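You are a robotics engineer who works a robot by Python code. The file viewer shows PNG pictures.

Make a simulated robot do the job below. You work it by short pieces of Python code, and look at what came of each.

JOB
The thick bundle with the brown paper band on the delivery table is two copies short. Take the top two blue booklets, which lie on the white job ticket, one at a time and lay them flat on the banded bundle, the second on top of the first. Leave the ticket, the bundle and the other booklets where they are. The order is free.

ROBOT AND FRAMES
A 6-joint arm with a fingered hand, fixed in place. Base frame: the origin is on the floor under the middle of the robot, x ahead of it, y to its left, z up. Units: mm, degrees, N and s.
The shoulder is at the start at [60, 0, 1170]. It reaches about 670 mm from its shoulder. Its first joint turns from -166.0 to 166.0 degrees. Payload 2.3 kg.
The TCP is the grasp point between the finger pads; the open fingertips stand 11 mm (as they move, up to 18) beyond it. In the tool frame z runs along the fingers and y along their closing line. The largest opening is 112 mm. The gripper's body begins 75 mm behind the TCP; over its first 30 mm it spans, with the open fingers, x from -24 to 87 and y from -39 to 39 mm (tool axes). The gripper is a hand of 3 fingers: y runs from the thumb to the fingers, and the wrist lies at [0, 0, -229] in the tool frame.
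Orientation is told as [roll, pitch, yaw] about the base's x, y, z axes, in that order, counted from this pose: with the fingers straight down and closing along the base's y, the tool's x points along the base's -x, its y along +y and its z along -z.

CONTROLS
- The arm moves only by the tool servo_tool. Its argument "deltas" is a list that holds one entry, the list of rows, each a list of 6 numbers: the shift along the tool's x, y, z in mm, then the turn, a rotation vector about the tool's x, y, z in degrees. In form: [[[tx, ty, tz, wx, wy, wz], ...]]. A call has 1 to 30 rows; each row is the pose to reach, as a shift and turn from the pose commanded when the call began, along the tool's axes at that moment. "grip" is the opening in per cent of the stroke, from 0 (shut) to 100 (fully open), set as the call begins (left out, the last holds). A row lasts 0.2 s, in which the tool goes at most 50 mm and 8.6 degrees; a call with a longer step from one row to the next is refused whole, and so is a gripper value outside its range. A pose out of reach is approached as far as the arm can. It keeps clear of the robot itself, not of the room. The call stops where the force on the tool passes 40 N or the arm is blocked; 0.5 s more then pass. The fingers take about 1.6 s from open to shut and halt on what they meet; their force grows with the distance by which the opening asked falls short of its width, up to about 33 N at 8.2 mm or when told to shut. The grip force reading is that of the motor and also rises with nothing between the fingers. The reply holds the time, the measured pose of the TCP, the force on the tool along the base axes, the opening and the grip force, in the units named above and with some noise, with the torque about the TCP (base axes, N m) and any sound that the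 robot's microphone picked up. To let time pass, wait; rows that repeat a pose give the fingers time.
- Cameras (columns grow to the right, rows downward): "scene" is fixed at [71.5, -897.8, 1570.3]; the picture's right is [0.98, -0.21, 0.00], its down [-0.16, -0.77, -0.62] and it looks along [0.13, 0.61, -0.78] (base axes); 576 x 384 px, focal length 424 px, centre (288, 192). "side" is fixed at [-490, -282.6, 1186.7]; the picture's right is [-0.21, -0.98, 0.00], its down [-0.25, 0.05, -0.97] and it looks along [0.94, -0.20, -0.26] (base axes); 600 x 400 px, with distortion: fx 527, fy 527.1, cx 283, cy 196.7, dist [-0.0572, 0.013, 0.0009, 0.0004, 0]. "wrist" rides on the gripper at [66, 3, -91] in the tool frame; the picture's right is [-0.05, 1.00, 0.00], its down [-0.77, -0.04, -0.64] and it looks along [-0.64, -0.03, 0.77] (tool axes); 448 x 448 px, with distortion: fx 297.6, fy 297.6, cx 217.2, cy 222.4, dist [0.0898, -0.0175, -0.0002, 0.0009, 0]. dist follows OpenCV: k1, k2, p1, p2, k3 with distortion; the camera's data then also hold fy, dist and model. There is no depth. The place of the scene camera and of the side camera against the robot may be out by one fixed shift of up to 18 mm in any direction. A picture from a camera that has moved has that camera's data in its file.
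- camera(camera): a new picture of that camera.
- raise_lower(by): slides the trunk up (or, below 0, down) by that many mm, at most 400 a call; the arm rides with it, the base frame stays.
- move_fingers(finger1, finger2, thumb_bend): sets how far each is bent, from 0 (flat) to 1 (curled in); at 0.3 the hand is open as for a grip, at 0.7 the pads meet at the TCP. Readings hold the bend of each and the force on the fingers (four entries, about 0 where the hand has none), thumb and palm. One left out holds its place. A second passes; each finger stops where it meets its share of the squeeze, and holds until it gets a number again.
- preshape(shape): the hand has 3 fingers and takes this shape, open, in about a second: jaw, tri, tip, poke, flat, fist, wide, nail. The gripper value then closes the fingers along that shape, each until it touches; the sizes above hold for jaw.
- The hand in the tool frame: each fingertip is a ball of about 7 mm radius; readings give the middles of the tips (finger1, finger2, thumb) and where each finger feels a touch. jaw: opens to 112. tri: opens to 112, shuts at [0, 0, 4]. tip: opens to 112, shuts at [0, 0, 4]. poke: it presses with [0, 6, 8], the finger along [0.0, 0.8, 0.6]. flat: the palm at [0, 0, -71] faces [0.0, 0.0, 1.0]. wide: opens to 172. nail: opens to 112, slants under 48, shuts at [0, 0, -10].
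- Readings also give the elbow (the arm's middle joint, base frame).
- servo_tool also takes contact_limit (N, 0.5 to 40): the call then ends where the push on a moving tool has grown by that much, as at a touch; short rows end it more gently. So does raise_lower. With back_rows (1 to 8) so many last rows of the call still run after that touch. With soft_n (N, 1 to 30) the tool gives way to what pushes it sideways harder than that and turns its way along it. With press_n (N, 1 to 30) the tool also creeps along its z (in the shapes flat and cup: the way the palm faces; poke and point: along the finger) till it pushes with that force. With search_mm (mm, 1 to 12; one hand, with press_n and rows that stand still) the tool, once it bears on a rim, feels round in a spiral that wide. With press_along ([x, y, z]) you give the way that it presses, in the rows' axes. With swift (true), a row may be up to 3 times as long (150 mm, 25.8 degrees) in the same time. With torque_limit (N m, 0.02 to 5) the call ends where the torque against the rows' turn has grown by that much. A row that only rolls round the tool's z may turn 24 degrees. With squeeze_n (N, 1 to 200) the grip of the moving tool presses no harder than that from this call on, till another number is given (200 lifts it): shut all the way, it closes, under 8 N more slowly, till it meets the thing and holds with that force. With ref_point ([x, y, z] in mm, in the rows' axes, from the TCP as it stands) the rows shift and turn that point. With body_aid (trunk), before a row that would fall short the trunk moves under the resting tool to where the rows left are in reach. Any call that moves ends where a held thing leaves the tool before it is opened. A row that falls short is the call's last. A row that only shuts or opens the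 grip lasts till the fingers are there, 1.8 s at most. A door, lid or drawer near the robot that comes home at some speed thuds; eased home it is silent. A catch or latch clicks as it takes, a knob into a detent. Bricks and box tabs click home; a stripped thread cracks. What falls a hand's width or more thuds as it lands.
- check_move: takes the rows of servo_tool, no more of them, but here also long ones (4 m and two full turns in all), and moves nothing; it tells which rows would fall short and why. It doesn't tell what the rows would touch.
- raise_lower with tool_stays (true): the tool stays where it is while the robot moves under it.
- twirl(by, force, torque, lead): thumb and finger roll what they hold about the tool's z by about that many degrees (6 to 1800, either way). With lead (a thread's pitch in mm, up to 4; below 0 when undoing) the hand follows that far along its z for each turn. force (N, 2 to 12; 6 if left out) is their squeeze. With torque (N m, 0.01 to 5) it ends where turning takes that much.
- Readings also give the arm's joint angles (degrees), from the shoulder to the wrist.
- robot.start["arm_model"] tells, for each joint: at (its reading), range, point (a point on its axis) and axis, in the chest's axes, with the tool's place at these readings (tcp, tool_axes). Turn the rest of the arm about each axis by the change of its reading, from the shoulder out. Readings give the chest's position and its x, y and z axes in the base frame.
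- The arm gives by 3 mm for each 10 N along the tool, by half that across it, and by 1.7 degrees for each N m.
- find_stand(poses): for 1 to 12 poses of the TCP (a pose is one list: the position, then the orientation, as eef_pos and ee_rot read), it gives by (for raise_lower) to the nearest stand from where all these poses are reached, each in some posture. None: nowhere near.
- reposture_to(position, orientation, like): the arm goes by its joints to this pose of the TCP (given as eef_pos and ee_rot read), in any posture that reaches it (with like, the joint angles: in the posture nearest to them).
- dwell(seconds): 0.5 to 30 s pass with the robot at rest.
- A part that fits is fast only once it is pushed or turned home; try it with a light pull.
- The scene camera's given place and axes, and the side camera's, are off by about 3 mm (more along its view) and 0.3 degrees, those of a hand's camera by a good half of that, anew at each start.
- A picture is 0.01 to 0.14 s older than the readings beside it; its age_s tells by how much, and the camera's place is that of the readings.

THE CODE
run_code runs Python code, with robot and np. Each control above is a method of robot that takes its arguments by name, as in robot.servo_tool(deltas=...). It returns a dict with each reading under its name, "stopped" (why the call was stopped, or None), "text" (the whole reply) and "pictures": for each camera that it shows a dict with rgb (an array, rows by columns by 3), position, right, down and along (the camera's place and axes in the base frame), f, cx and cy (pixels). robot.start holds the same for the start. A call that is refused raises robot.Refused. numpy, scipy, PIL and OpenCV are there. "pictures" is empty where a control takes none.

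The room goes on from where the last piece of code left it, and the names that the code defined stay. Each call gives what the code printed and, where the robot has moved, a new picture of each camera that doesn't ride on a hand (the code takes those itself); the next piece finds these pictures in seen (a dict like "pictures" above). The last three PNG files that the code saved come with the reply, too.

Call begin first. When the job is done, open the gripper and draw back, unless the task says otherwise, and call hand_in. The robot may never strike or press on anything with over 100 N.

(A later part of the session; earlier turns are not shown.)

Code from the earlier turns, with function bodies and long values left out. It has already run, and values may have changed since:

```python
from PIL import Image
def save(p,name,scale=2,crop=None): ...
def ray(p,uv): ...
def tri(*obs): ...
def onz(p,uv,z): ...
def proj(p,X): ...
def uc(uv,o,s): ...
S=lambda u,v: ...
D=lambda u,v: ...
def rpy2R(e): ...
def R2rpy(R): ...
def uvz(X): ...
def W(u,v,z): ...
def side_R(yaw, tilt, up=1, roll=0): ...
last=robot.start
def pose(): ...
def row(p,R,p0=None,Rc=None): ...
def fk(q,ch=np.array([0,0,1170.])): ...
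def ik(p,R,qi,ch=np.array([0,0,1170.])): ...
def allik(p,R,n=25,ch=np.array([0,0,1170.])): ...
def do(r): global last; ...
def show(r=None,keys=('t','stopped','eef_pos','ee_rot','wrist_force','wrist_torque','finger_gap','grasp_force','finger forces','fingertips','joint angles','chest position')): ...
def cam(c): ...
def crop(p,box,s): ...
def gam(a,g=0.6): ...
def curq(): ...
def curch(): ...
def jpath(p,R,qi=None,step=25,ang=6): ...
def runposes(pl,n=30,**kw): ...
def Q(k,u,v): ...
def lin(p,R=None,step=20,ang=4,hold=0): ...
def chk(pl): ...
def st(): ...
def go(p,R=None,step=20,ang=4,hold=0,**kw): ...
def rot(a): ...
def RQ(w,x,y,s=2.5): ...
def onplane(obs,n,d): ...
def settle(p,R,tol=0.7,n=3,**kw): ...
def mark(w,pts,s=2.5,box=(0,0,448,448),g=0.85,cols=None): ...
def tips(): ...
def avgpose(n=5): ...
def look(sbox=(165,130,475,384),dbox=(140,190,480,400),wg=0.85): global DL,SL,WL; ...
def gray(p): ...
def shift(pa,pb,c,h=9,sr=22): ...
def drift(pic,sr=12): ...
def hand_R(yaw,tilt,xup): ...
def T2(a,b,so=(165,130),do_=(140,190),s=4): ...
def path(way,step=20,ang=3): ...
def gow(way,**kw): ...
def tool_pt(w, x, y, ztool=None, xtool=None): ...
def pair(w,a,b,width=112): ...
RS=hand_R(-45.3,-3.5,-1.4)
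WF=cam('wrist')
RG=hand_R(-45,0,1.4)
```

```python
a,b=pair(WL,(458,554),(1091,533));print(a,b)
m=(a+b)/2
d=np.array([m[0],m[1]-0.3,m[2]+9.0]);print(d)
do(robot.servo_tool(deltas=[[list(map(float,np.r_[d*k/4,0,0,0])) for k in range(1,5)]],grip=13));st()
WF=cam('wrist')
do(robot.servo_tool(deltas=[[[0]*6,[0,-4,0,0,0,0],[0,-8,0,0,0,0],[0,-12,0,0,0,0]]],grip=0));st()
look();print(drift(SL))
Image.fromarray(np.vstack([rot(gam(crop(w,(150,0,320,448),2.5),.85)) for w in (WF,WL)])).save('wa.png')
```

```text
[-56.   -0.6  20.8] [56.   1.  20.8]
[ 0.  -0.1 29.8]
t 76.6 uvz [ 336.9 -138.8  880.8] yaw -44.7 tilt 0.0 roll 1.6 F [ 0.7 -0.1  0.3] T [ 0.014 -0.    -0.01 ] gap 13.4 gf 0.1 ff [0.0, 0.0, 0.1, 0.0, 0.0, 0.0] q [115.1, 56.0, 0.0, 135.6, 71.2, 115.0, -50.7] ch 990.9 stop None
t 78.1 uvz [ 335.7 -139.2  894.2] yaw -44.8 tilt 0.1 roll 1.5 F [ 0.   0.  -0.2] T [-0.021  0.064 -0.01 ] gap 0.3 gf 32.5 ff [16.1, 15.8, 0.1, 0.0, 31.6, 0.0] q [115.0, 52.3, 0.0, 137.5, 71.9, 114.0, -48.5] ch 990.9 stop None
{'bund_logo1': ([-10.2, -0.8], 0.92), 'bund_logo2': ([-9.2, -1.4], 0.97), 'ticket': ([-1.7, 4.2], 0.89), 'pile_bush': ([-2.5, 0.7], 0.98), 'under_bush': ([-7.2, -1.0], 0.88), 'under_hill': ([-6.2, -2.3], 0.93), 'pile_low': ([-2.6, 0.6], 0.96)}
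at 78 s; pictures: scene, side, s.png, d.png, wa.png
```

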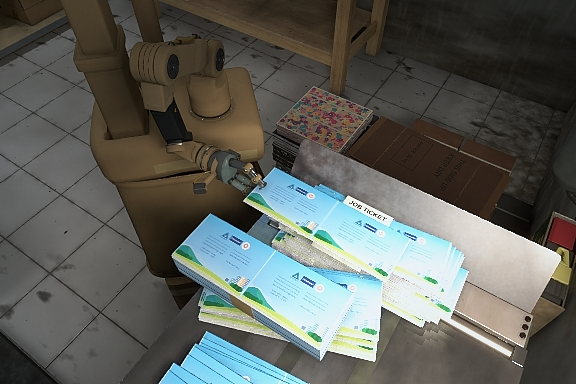

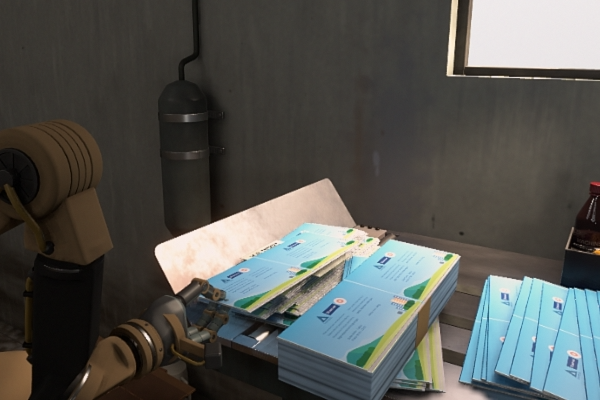

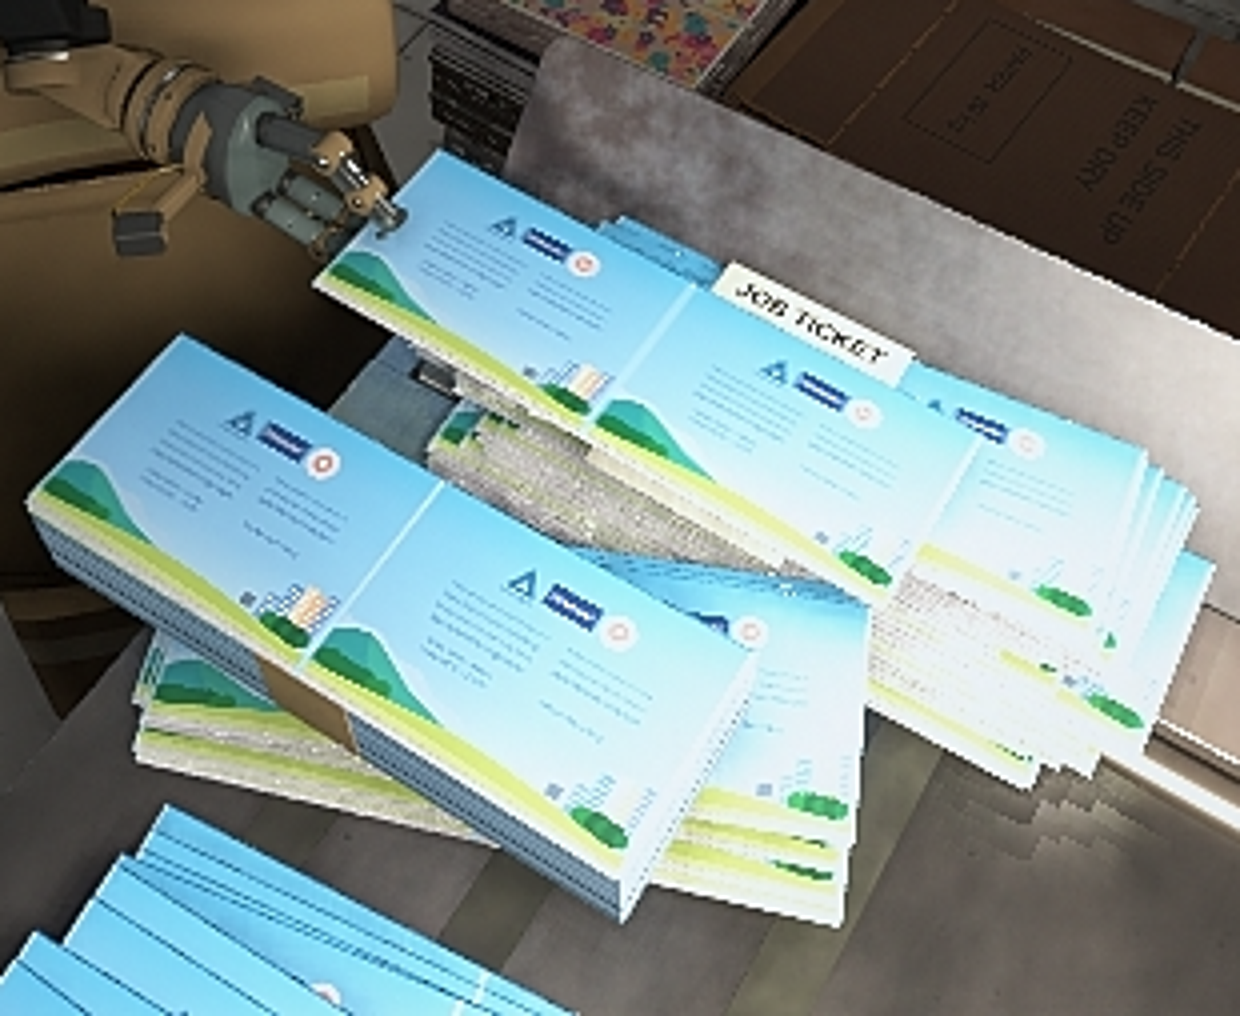

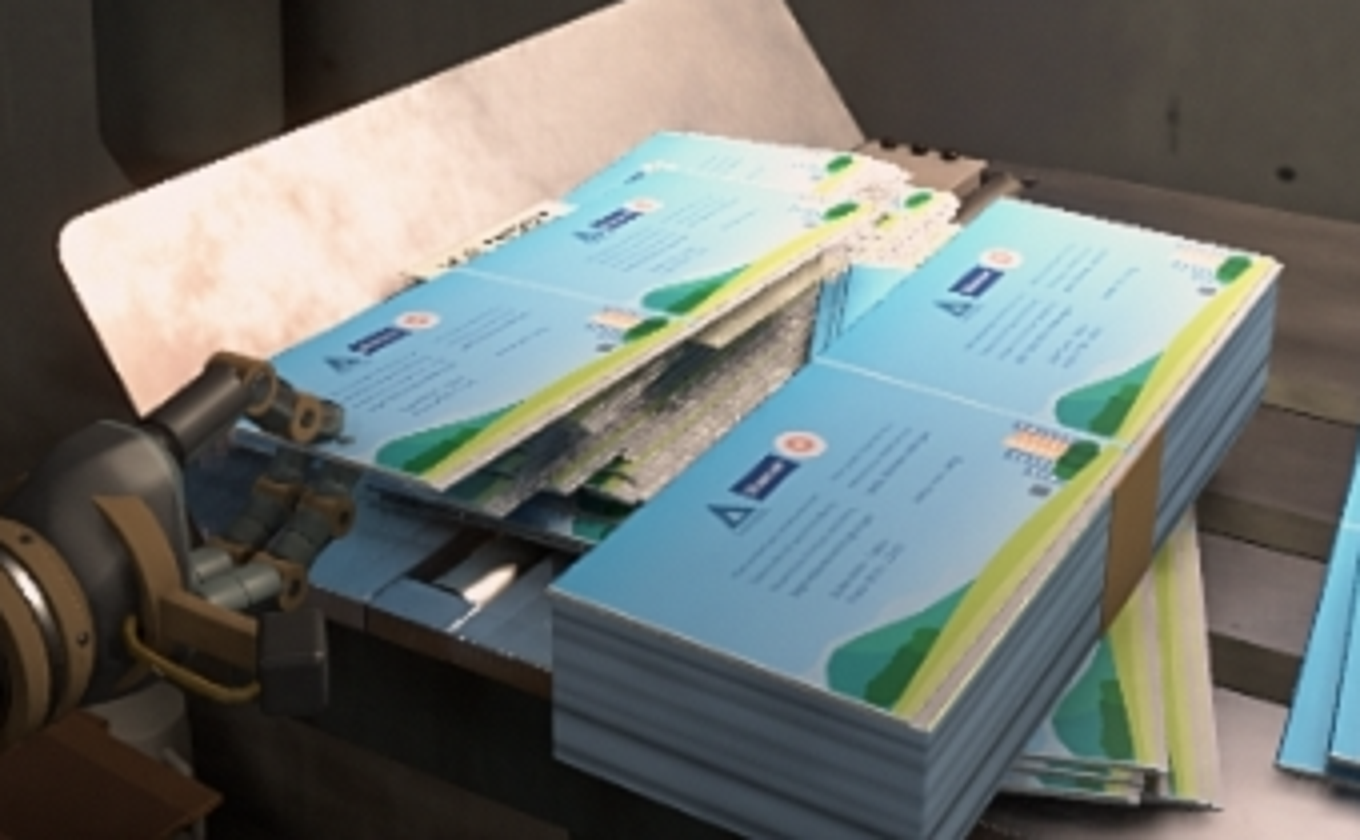

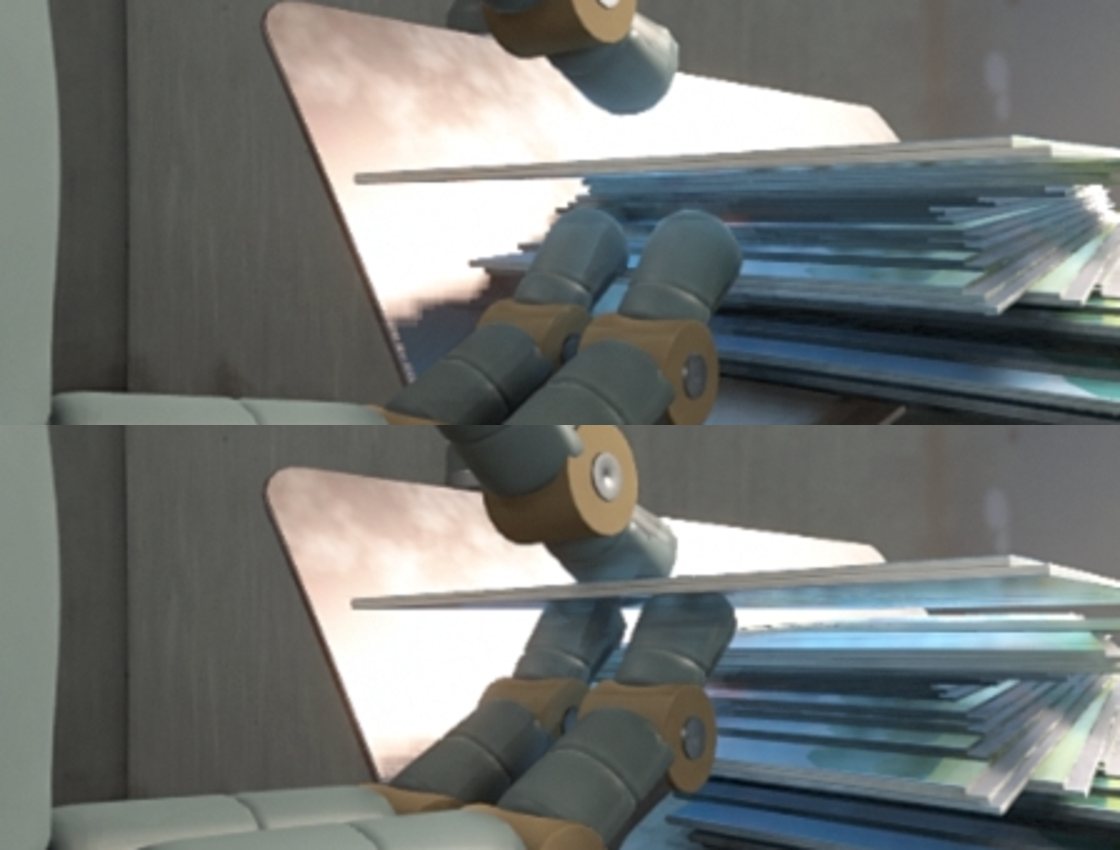

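```python
gow([(W(332,-141,945),hand_R(-45,-3.5,1.4),10)])
look();print(drift(SL))
```

```text
t 79.7 uvz [ 331.1 -141.5  944.5] yaw -44.8 tilt -3.7 roll 1.4 F [ 0.1 -0.6 -0.4] T [ 0.014 -0.    -0.02 ] gap 0.3 gf 32.9 ff [16.0, 15.8, 0.0, 0.0, 31.6, 0.0] q [116.3, 41.7, 0.0, 141.3, 69.7, 116.1, -43.0] ch 990.9 stop None
{'bund_logo1': ([-10.4, -1.1], 0.91), 'bund_logo2': ([-9.5, -1.7], 0.95), 'ticket': ([8.4, -3.5], 0.49), 'pile_bush': ([-2.5, 0.7], 0.99), 'under_bush': ([-7.6, -0.8], 0.9), 'under_hill': ([-6.5, -2.4], 0.93), 'pile_low': ([-2.6, 0.6], 0.96)}
at 80 s; pictures: scene, side, wa.png, s.png, d.png
```

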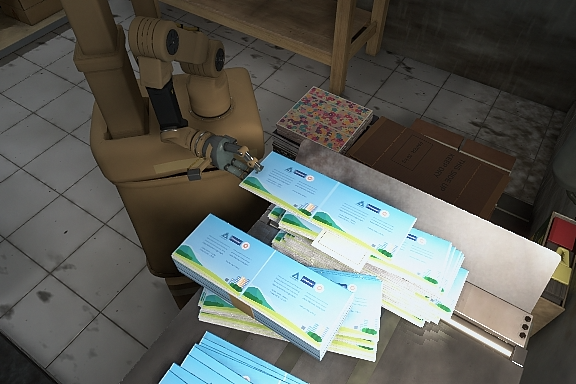

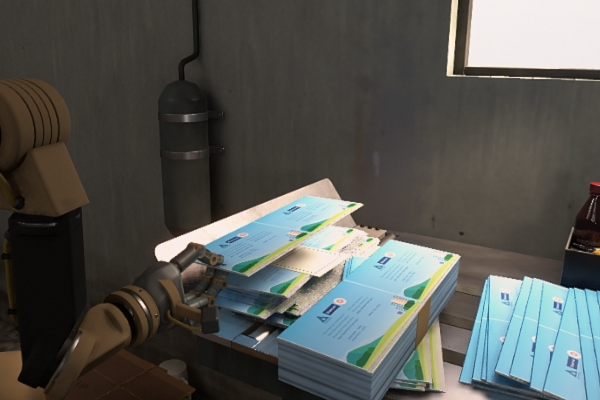

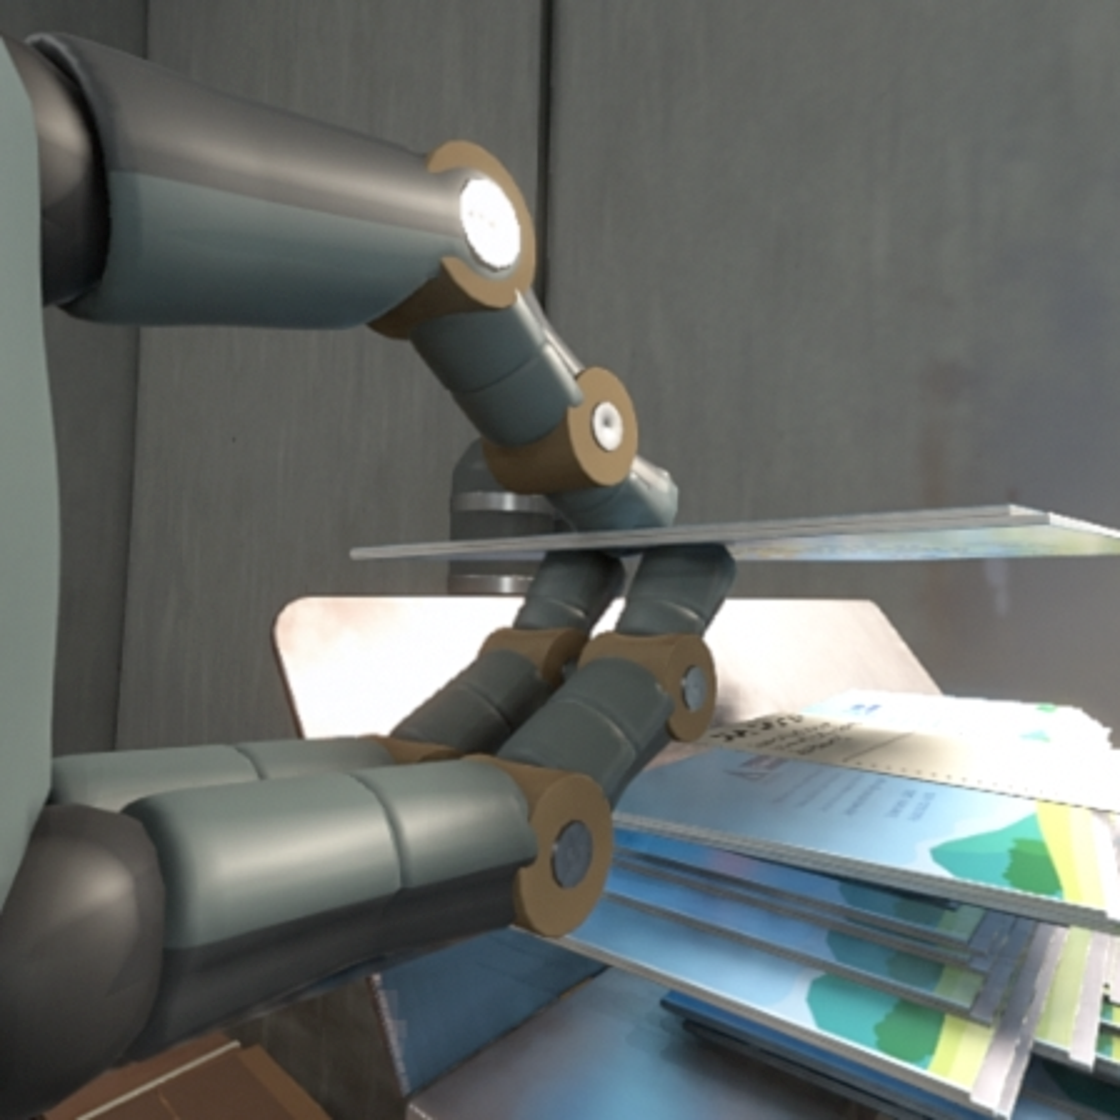

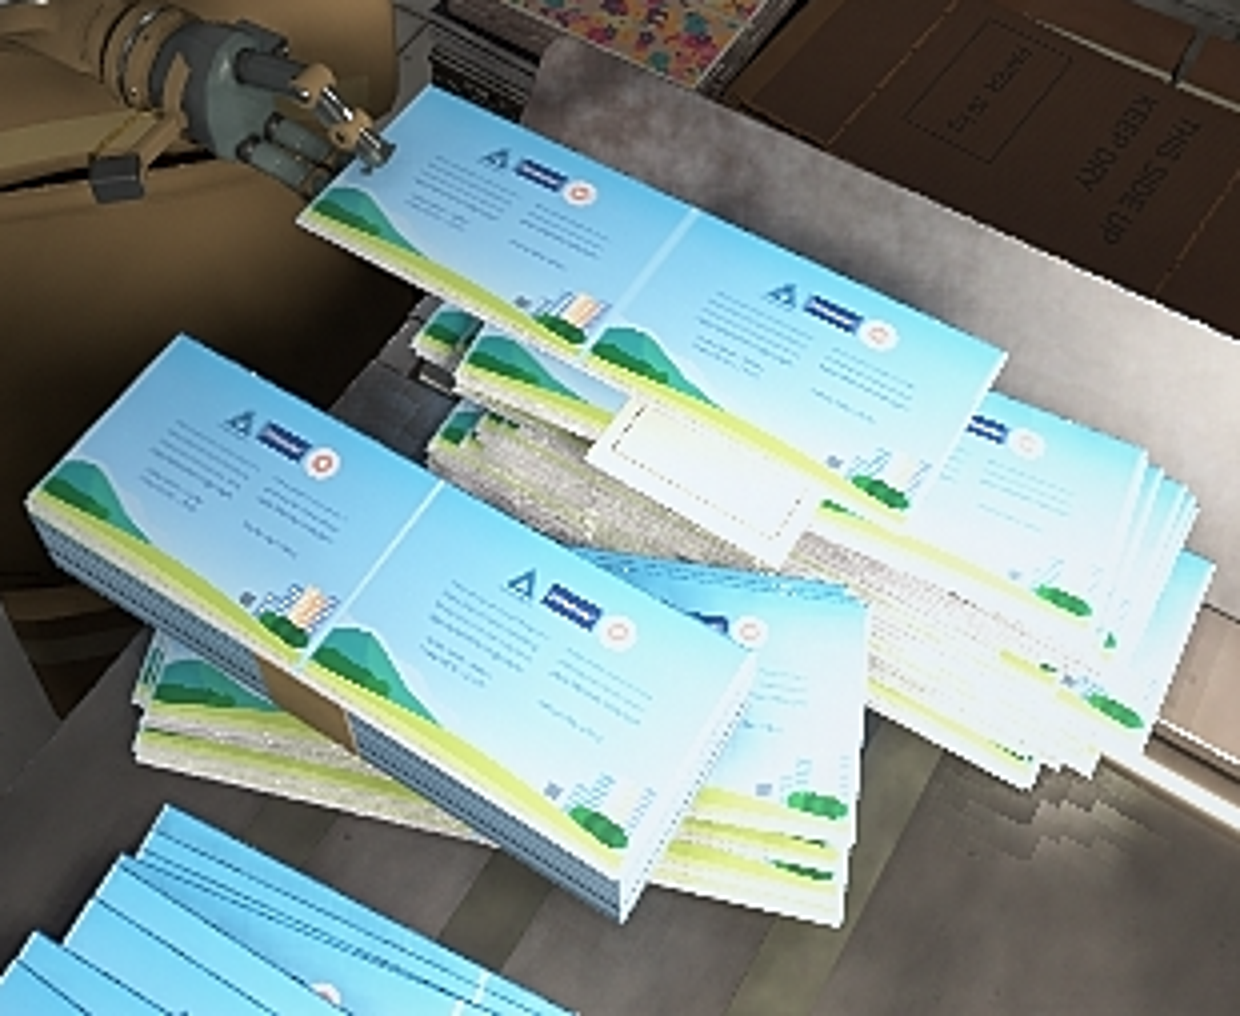

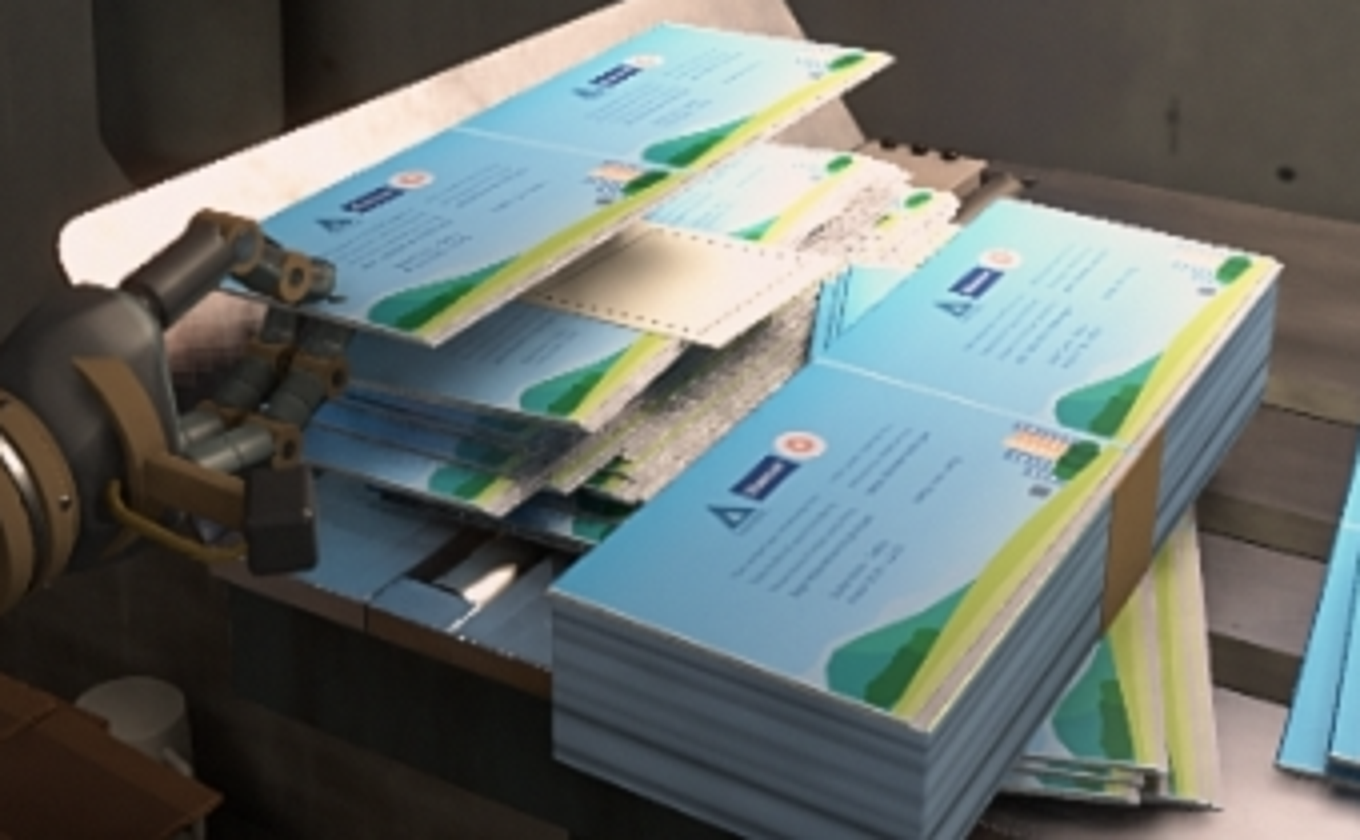

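```python
M={}
for n,a,b in [('B',(296,222),(433,345)),('C',(1008,353),(663,23)),('D',(908,529),(896,58)),('logo1',(580,193),(416,180)),('logo2',(878,335),(647,62)),
 ('E',(181,333),(549,589)),('F',(25,505),(927,731)),('bl1',(322,463),(800,443)),('bl2',(618,631),(1001,259))]:
    M[n]=T2(a,b)[0];print(n,T2(a,b))
dh=M['logo2']-M['logo1'];db=M['bl2']-M['bl1']
yh,yb=[np.degrees(np.arctan2(d[1],d[0])) for d in (dh,db)];ph,pb=[np.degrees(np.arctan2(d[2],d[0])) for d in (dh,db)]
print('yaw',yh,yb,'pitch',ph,pb,'far',np.degrees(np.arctan2(*(M['D']-M['B'])[[1,0]])),np.degrees(np.arctan2(*(M['D']-M['B'])[[2,0]])))
print(pair(WL,(351,555),(1049,519)))
```

```text
B (array([ 318.3, -197.4,  932.7]), [1.1, 1.1])
C (array([639.2, -88.3, 943.7]), [2.2, 2.2])
D (array([ 639.8, -199.3,  945.8]), [0.0, 0.0])
logo1 (array([ 426.2, -109.5,  936.8]), [0.7, 0.7])
logo2 (array([ 585.9, -111.3,  942.5]), [1.4, 1.4])
E (array([ 287.5, -258.1,  886. ]), [0.2, 0.2])
F (array([ 287.3, -371.3,  881.5]), [0.2, 0.2])
bl1 (array([ 393.4, -282.1,  892.6]), [0.9, 0.9])
bl2 (array([ 553.2, -283.9,  901.6]), [0.9, 0.9])
yaw -0.6457610281545096 -0.6453569565684457 pitch 2.0441287939929205 3.223515810064035 far -0.3386025310754051 2.333311780823057
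(array([-56.6,  -0.7,  -6. ]), array([55.4, -0. , -6. ]))
at 80 s; pictures: none, as the robot has not moved
```

```python
RP=hand_R(-44.8,-4.9,-1.5)
gow([(W(327,-151,946),hand_R(-44.8,-3.9,1),11),(W(283,-296,942),RP,21),(W(277.5,-313.5,932),RP,12),(W(277.5,-313.5,909.5),RP,11.5)])
look(sbox=(130,150,440,384));print(drift(SL))
```

```text
t 82.6 uvz [ 277.5 -312.3  910.8] yaw -45.0 tilt -4.9 roll -1.7 F [ 0.2 -0.2  0.1] T [-0.035  0.078  0.   ] gap 0.3 gf 33.4 ff [16.5, 15.9, 0.0, 0.0, 32.2, 0.0] q [133.6, 65.5, 0.0, 84.1, 55.8, 114.3, -5.7] ch 990.9 stop None
{'bund_logo1': ([-33.6, 6.7], 0.57), 'bund_logo2': ([-27.2, 4.5], 0.58), 'ticket': ([-1.7, 4.2], 0.87), 'pile_bush': ([-2.5, 0.7], 0.99), 'under_bush': ([-7.6, -0.8], 0.9), 'under_hill': ([-6.5, -2.4], 0.93), 'pile_low': ([-2.6, 0.6], 0.96)}
at 83 s; pictures: scene, side, wa.png, s.png, d.png
```

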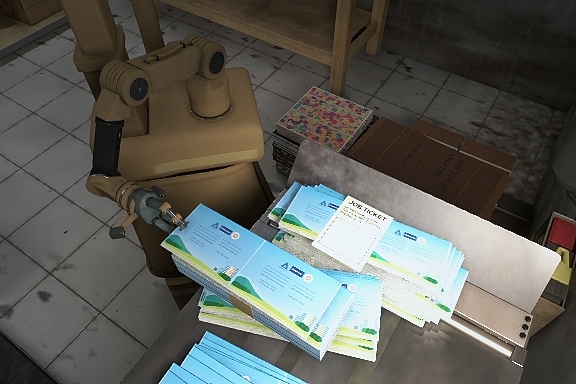

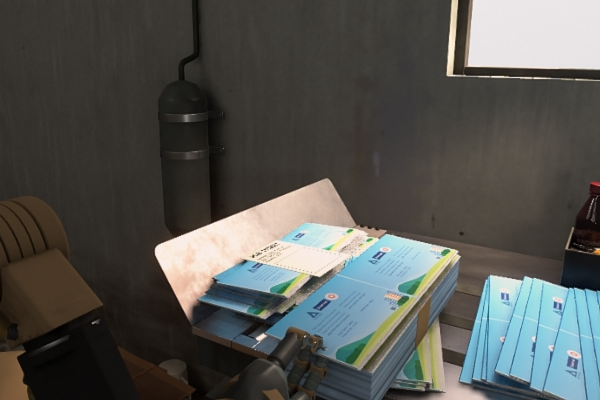

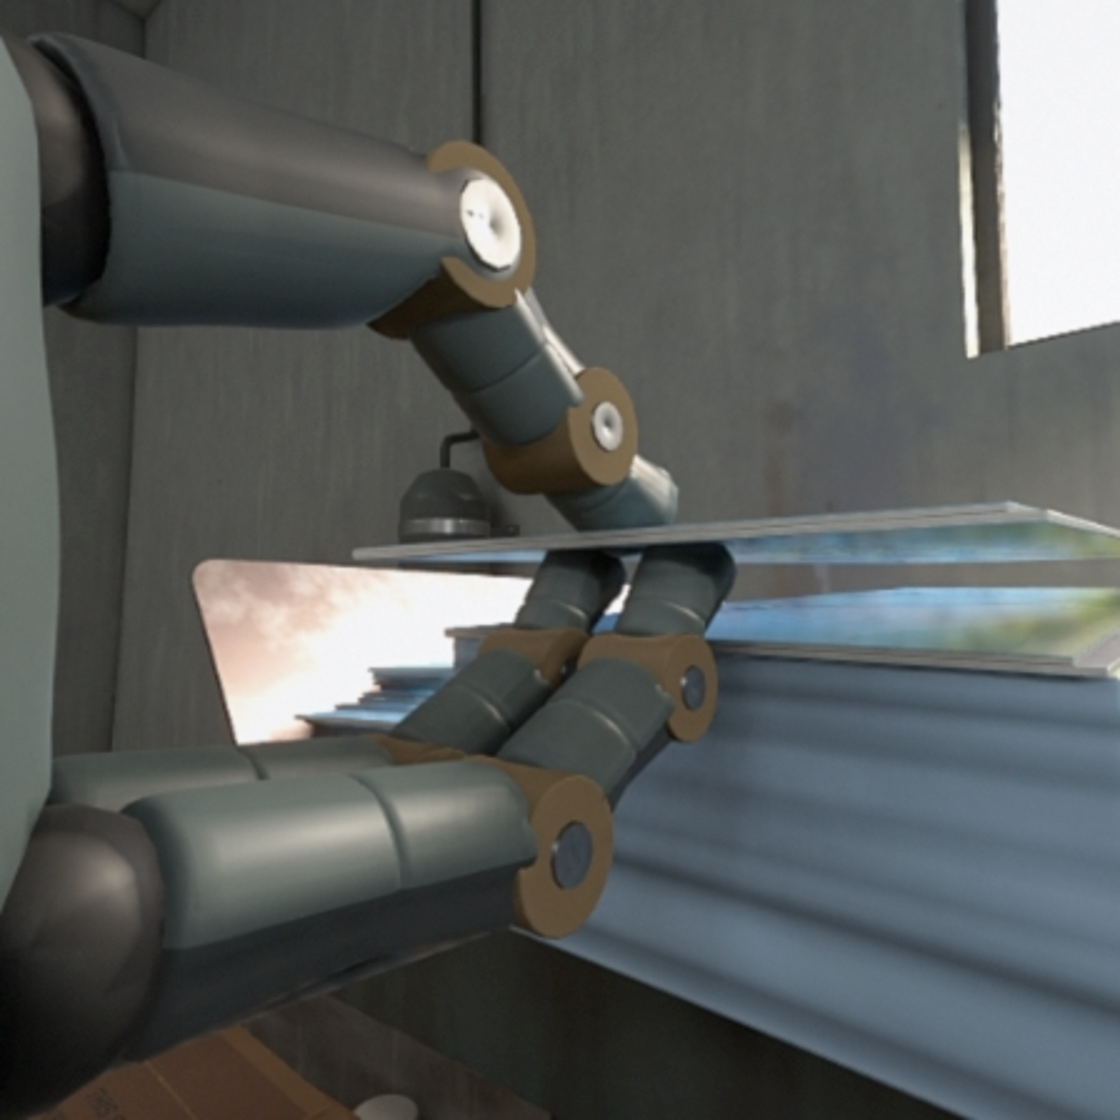

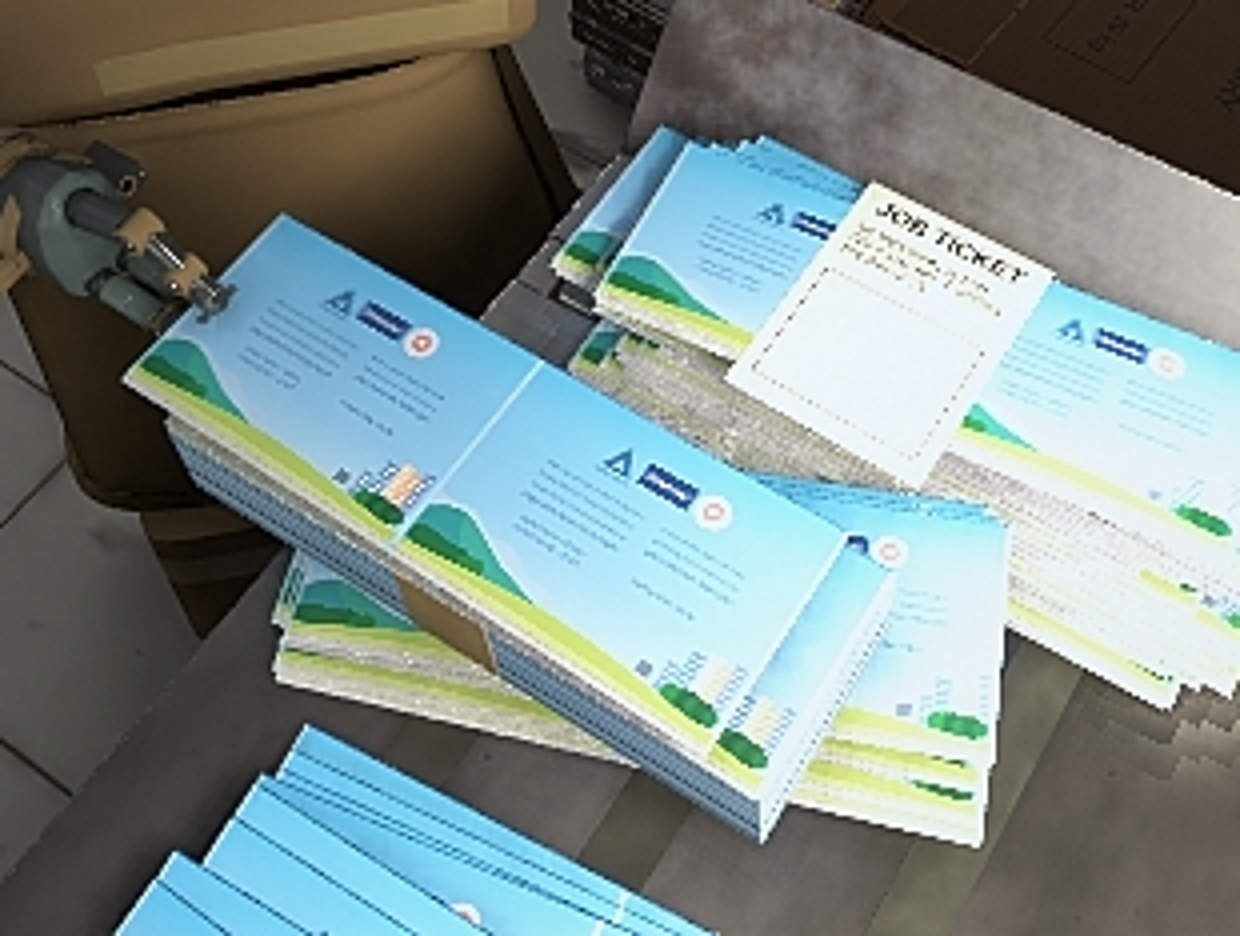

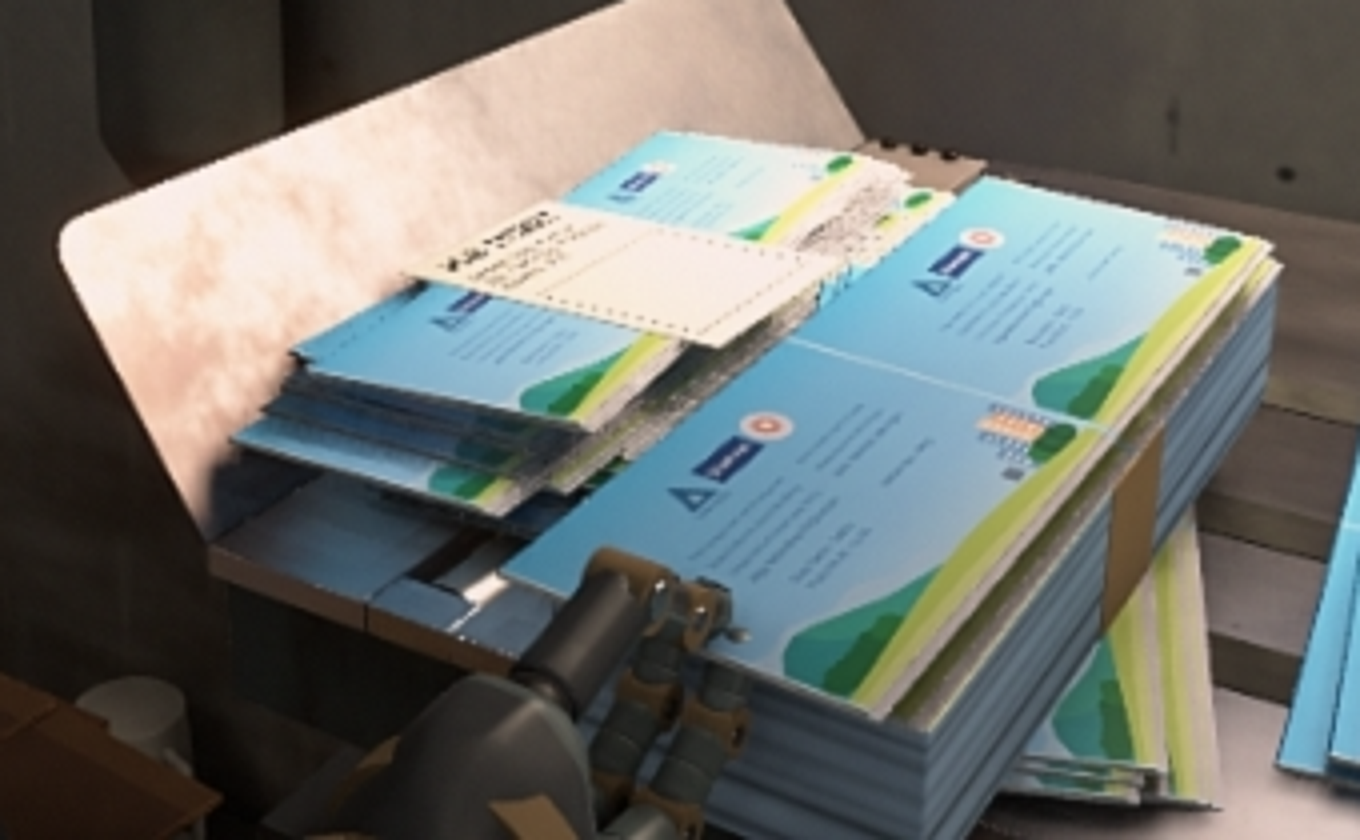

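```python
for n,a,b in [('A',(283,213),(501,571)),('B',(121,380),(882,720)),('logo1',(421,342),(766,426)),('logo2',(713,512),(985,239))]:
    print(n,T2(a,b,so=(130,150)))
print('held underside',pair(WL,(353,558),(1048,520)))
print('first top',pair(WL,(446,629),(1112,660)))
```

```text
A (array([ 265.4, -257.2,  901.9]), [0.1, 0.1])
B (array([ 263.1, -369.6,  897.4]), [0.3, 0.3])
logo1 (array([ 370.8, -281.6,  907.4]), [0.8, 0.8])
logo2 (array([ 531.1, -285.7,  916.9]), [0.9, 0.9])
held underside (array([-56.8,  -0.2,  -5.5]), array([55.2,  0.1, -5.5]))
first top (array([-54.5,  15.3,  15.4]), array([57.5, 15.4, 15.4]))
at 83 s; pictures: none, as the robot has not moved
```

```python
do(robot.servo_tool(deltas=[[[0.6,5,0,0,-0.3,0],[1.2,10,0,0,-0.6,0],[1.2,13.0,0,0,-0.6,0]]],contact_limit=3));st()
WF=cam('wrist')
if not last['stopped']:
    do(robot.servo_tool(deltas=[[[0]*6,[0,0,-6,0,0,0],[0,0,-16,0,0,0],[0,0,-25,0,0,0]]],grip=13));st()
look(sbox=(130,150,440,384));print(drift(SL));print(last['fingertips'])
Image.fromarray(np.vstack([rot(gam(crop(w,(150,0,320,448),2.5),.85)) for w in (WF,WL)])).save('wa.png')
```

```text
t 83.6 uvz [ 278.7 -314.1  896.8] yaw -44.4 tilt -4.9 roll -1.3 F [ 0.2  0.2 -1.3] T [ 0.042  0.057 -0.02 ] gap 0.3 gf 33.2 ff [16.5, 16.0, 0.1, 0.0, 32.2, 0.1] q [133.4, 69.1, 0.0, 80.7, 55.3, 114.9, -6.6] ch 990.9 stop None
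t 85.7 uvz [ 252.7 -312.1  895.7] yaw -44.5 tilt -5.0 roll -1.4 F [-0.4 -0.5  0. ] T [ 0.028  0.014 -0.01 ] gap 14.7 gf 0.0 ff [0.0, 0.0, 0.0, 0.1, 0.1, 0.0] q [137.4, 69.3, 0.0, 80.9, 50.3, 117.9, -8.5] ch 990.9 stop None
{'bund_logo1': ([-28.3, 0.0], 0.7), 'bund_logo2': ([-23.9, -0.7], 0.61), 'ticket': ([-1.7, 4.2], 0.87), 'pile_bush': ([-2.5, 0.7], 0.99), 'under_bush': ([-7.9, -1.0], 0.89), 'under_hill': ([-7.1, -2.9], 0.94), 'pile_low': ([-2.6, 0.6], 0.96)}
[[10.5, 14.3, 4.8], [-10.0, 14.1, 3.3], [-0.5, -15.7, 2.5]]
at 86 s; pictures: scene, side, s.png, d.png, wa.png
```

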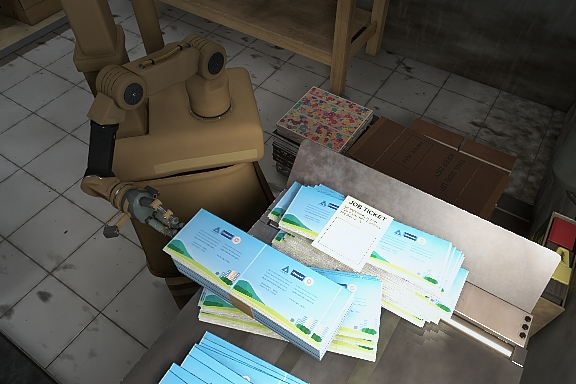

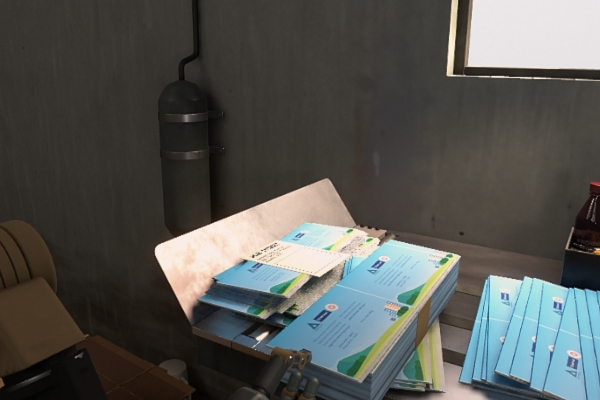

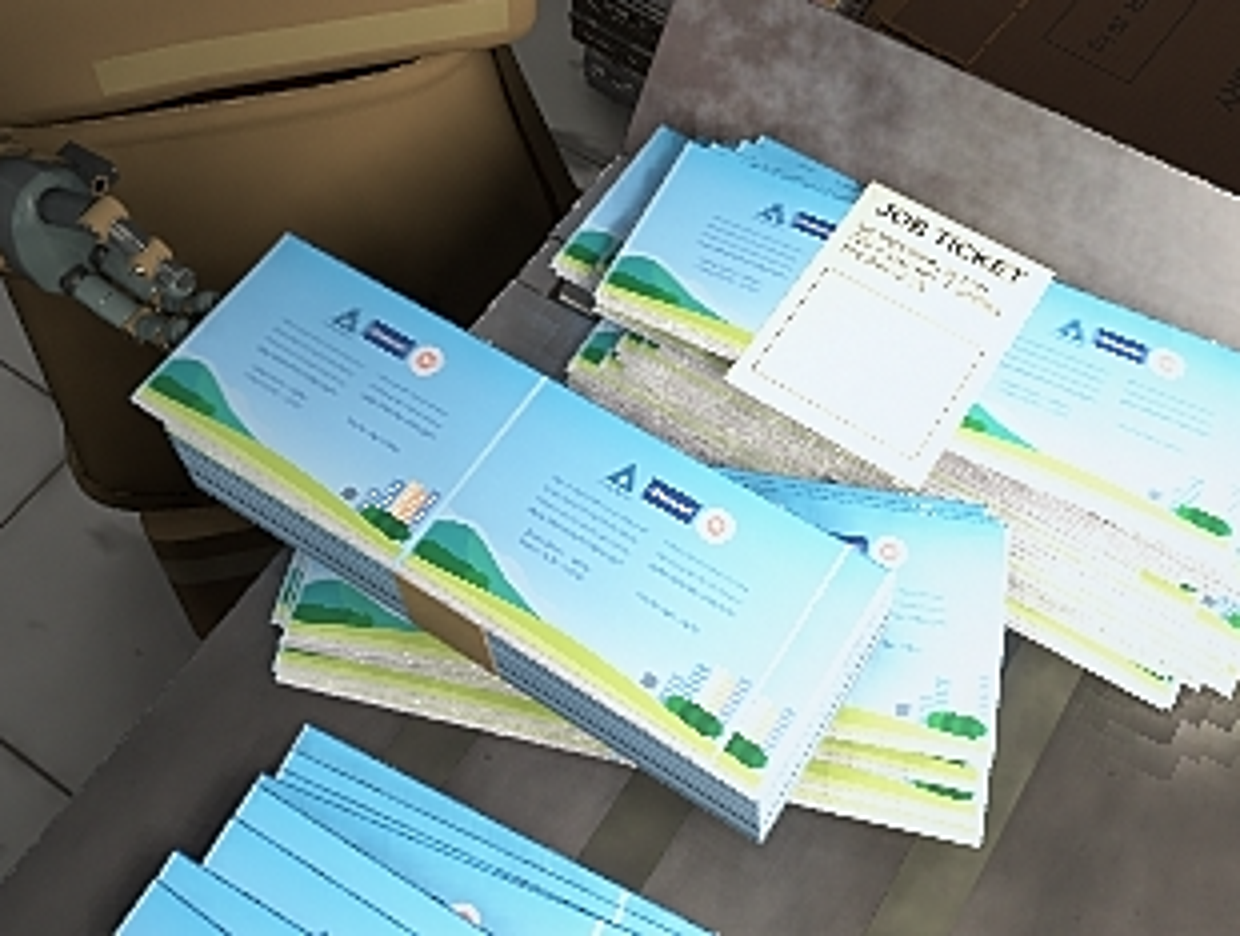

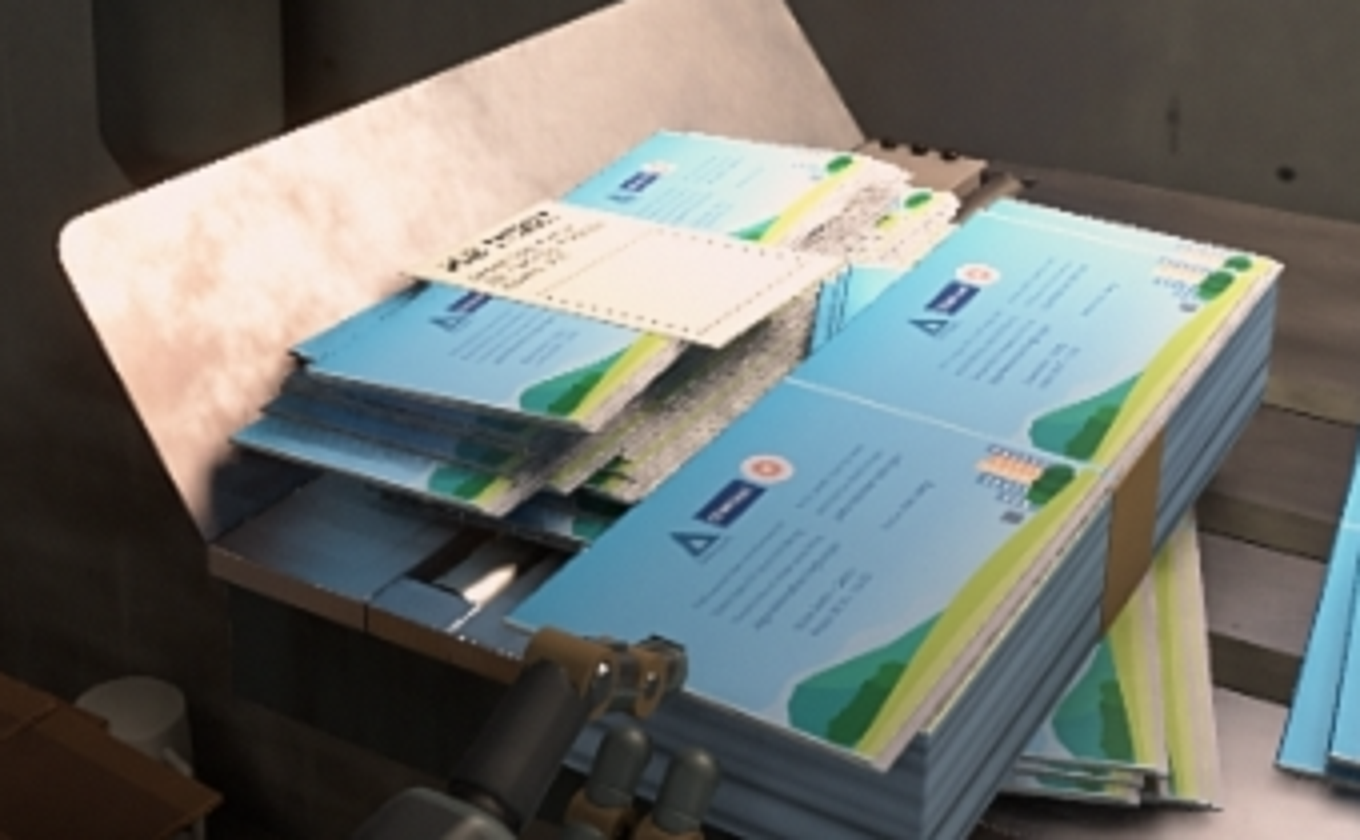

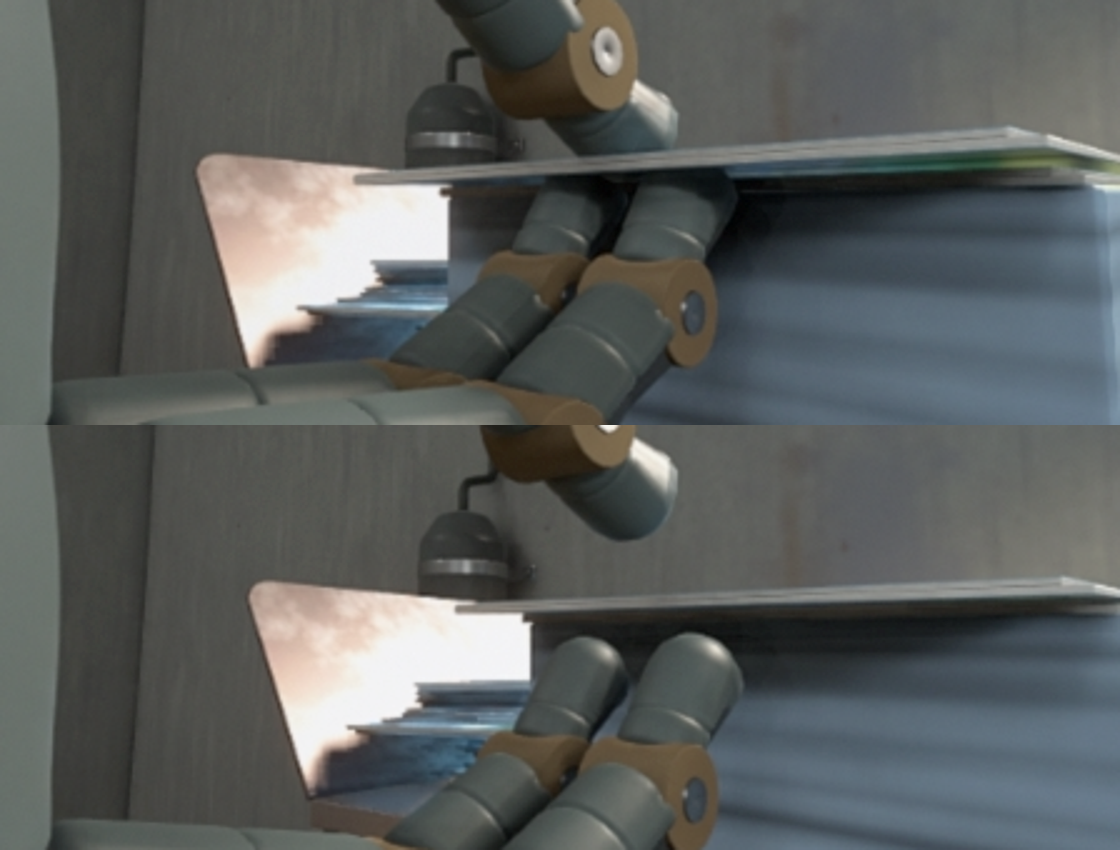

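```python
print(pair(WL,(456,559),(1094,538)))
gow([(W(253,-311.5,908),RS,7)])
gow([(W(282.8,-311.5,909),RS,5)],contact_limit=2.5)
look(sbox=(130,150,440,384));print(drift(SL));print(last['text'])
```

```text
(array([-55.7,   0.4,  19.9]), array([56.3,  1.6, 19.9]))
t 86.4 uvz [ 254.3 -311.6  908.1] yaw -45.1 tilt -3.5 roll -1.4 F [ 0.1  0.1 -0.1] T [ 0.007 -0.007  0.   ] gap 14.7 gf 0.1 ff [0.2, 0.0, 0.1, 0.0, 0.1, 0.0] q [137.5, 65.2, 0.0, 84.1, 51.2, 115.5, -6.3] ch 990.9 stop None
t 88.1 uvz [ 282.3 -312.3  907.2] yaw -45.5 tilt -3.5 roll -1.4 F [-1.6 -0.4 -0.4] T [ 0.021 -0.007  0.   ] gap 14.8 gf 0.1 ff [0.6, 0.6, 0.0, 0.1, 0.0, 0.0] q [132.7, 65.1, 0.0, 84.6, 57.6, 111.8, -4.8] ch 990.9 stop None
{'bund_logo1': ([-11.0, -0.8], 0.89), 'bund_logo2': ([-10.3, -0.4], 0.94), 'ticket': ([-1.7, 4.2], 0.85), 'pile_bush': ([-2.5, 0.7], 0.99), 'under_bush': ([-7.8, -1.3], 0.86), 'under_hill': ([-7.4, -3.0], 0.93), 'pile_low': ([-2.6, 0.6], 0.96)}
t: 88.1
eef_pos: [-21.2, -420.4, 907.2]
ee_rot: [-93.5, -1.4, 44.6]
wrist_force: [-1.4, 0.8, -0.4]
wrist_torque: [0.01, -0.02, 0.0]
finger_gap: 14.8
grasp_force: 0.1
shape: jaw
bend: [0.65, 0.65, 0.65]
finger forces: [0.6, 0.6, 0.0, 0.1, 0.0, 0.0]
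fingertips: [[9.5, 13.2, 4.2], [-10.0, 14.1, 3.3], [-0.5, -15.7, 2.5]]
touch: [[6.9, 14.2, 10.5], [-14.7, 13.4, 11.3], -]
joint angles: [132.7, 65.1, 0.0, 84.6, 57.6, 111.8, -4.8]
elbow: [-86.4, -160.9, 1061.6]
joints allow a turn about the tool's z of: [170.0, -160.0]
trunk travel left (down, up): [-345.0, 245.0]
chest position: [-1.6, -0.7, 990.9]
chest axes: [[1.0, 0.0, 0.0021], [0.0, 1.0, -0.0003], [-0.0021, 0.0003, 1.0]]
at 88 s; pictures: scene, side, wa.png, s.png, d.png
```

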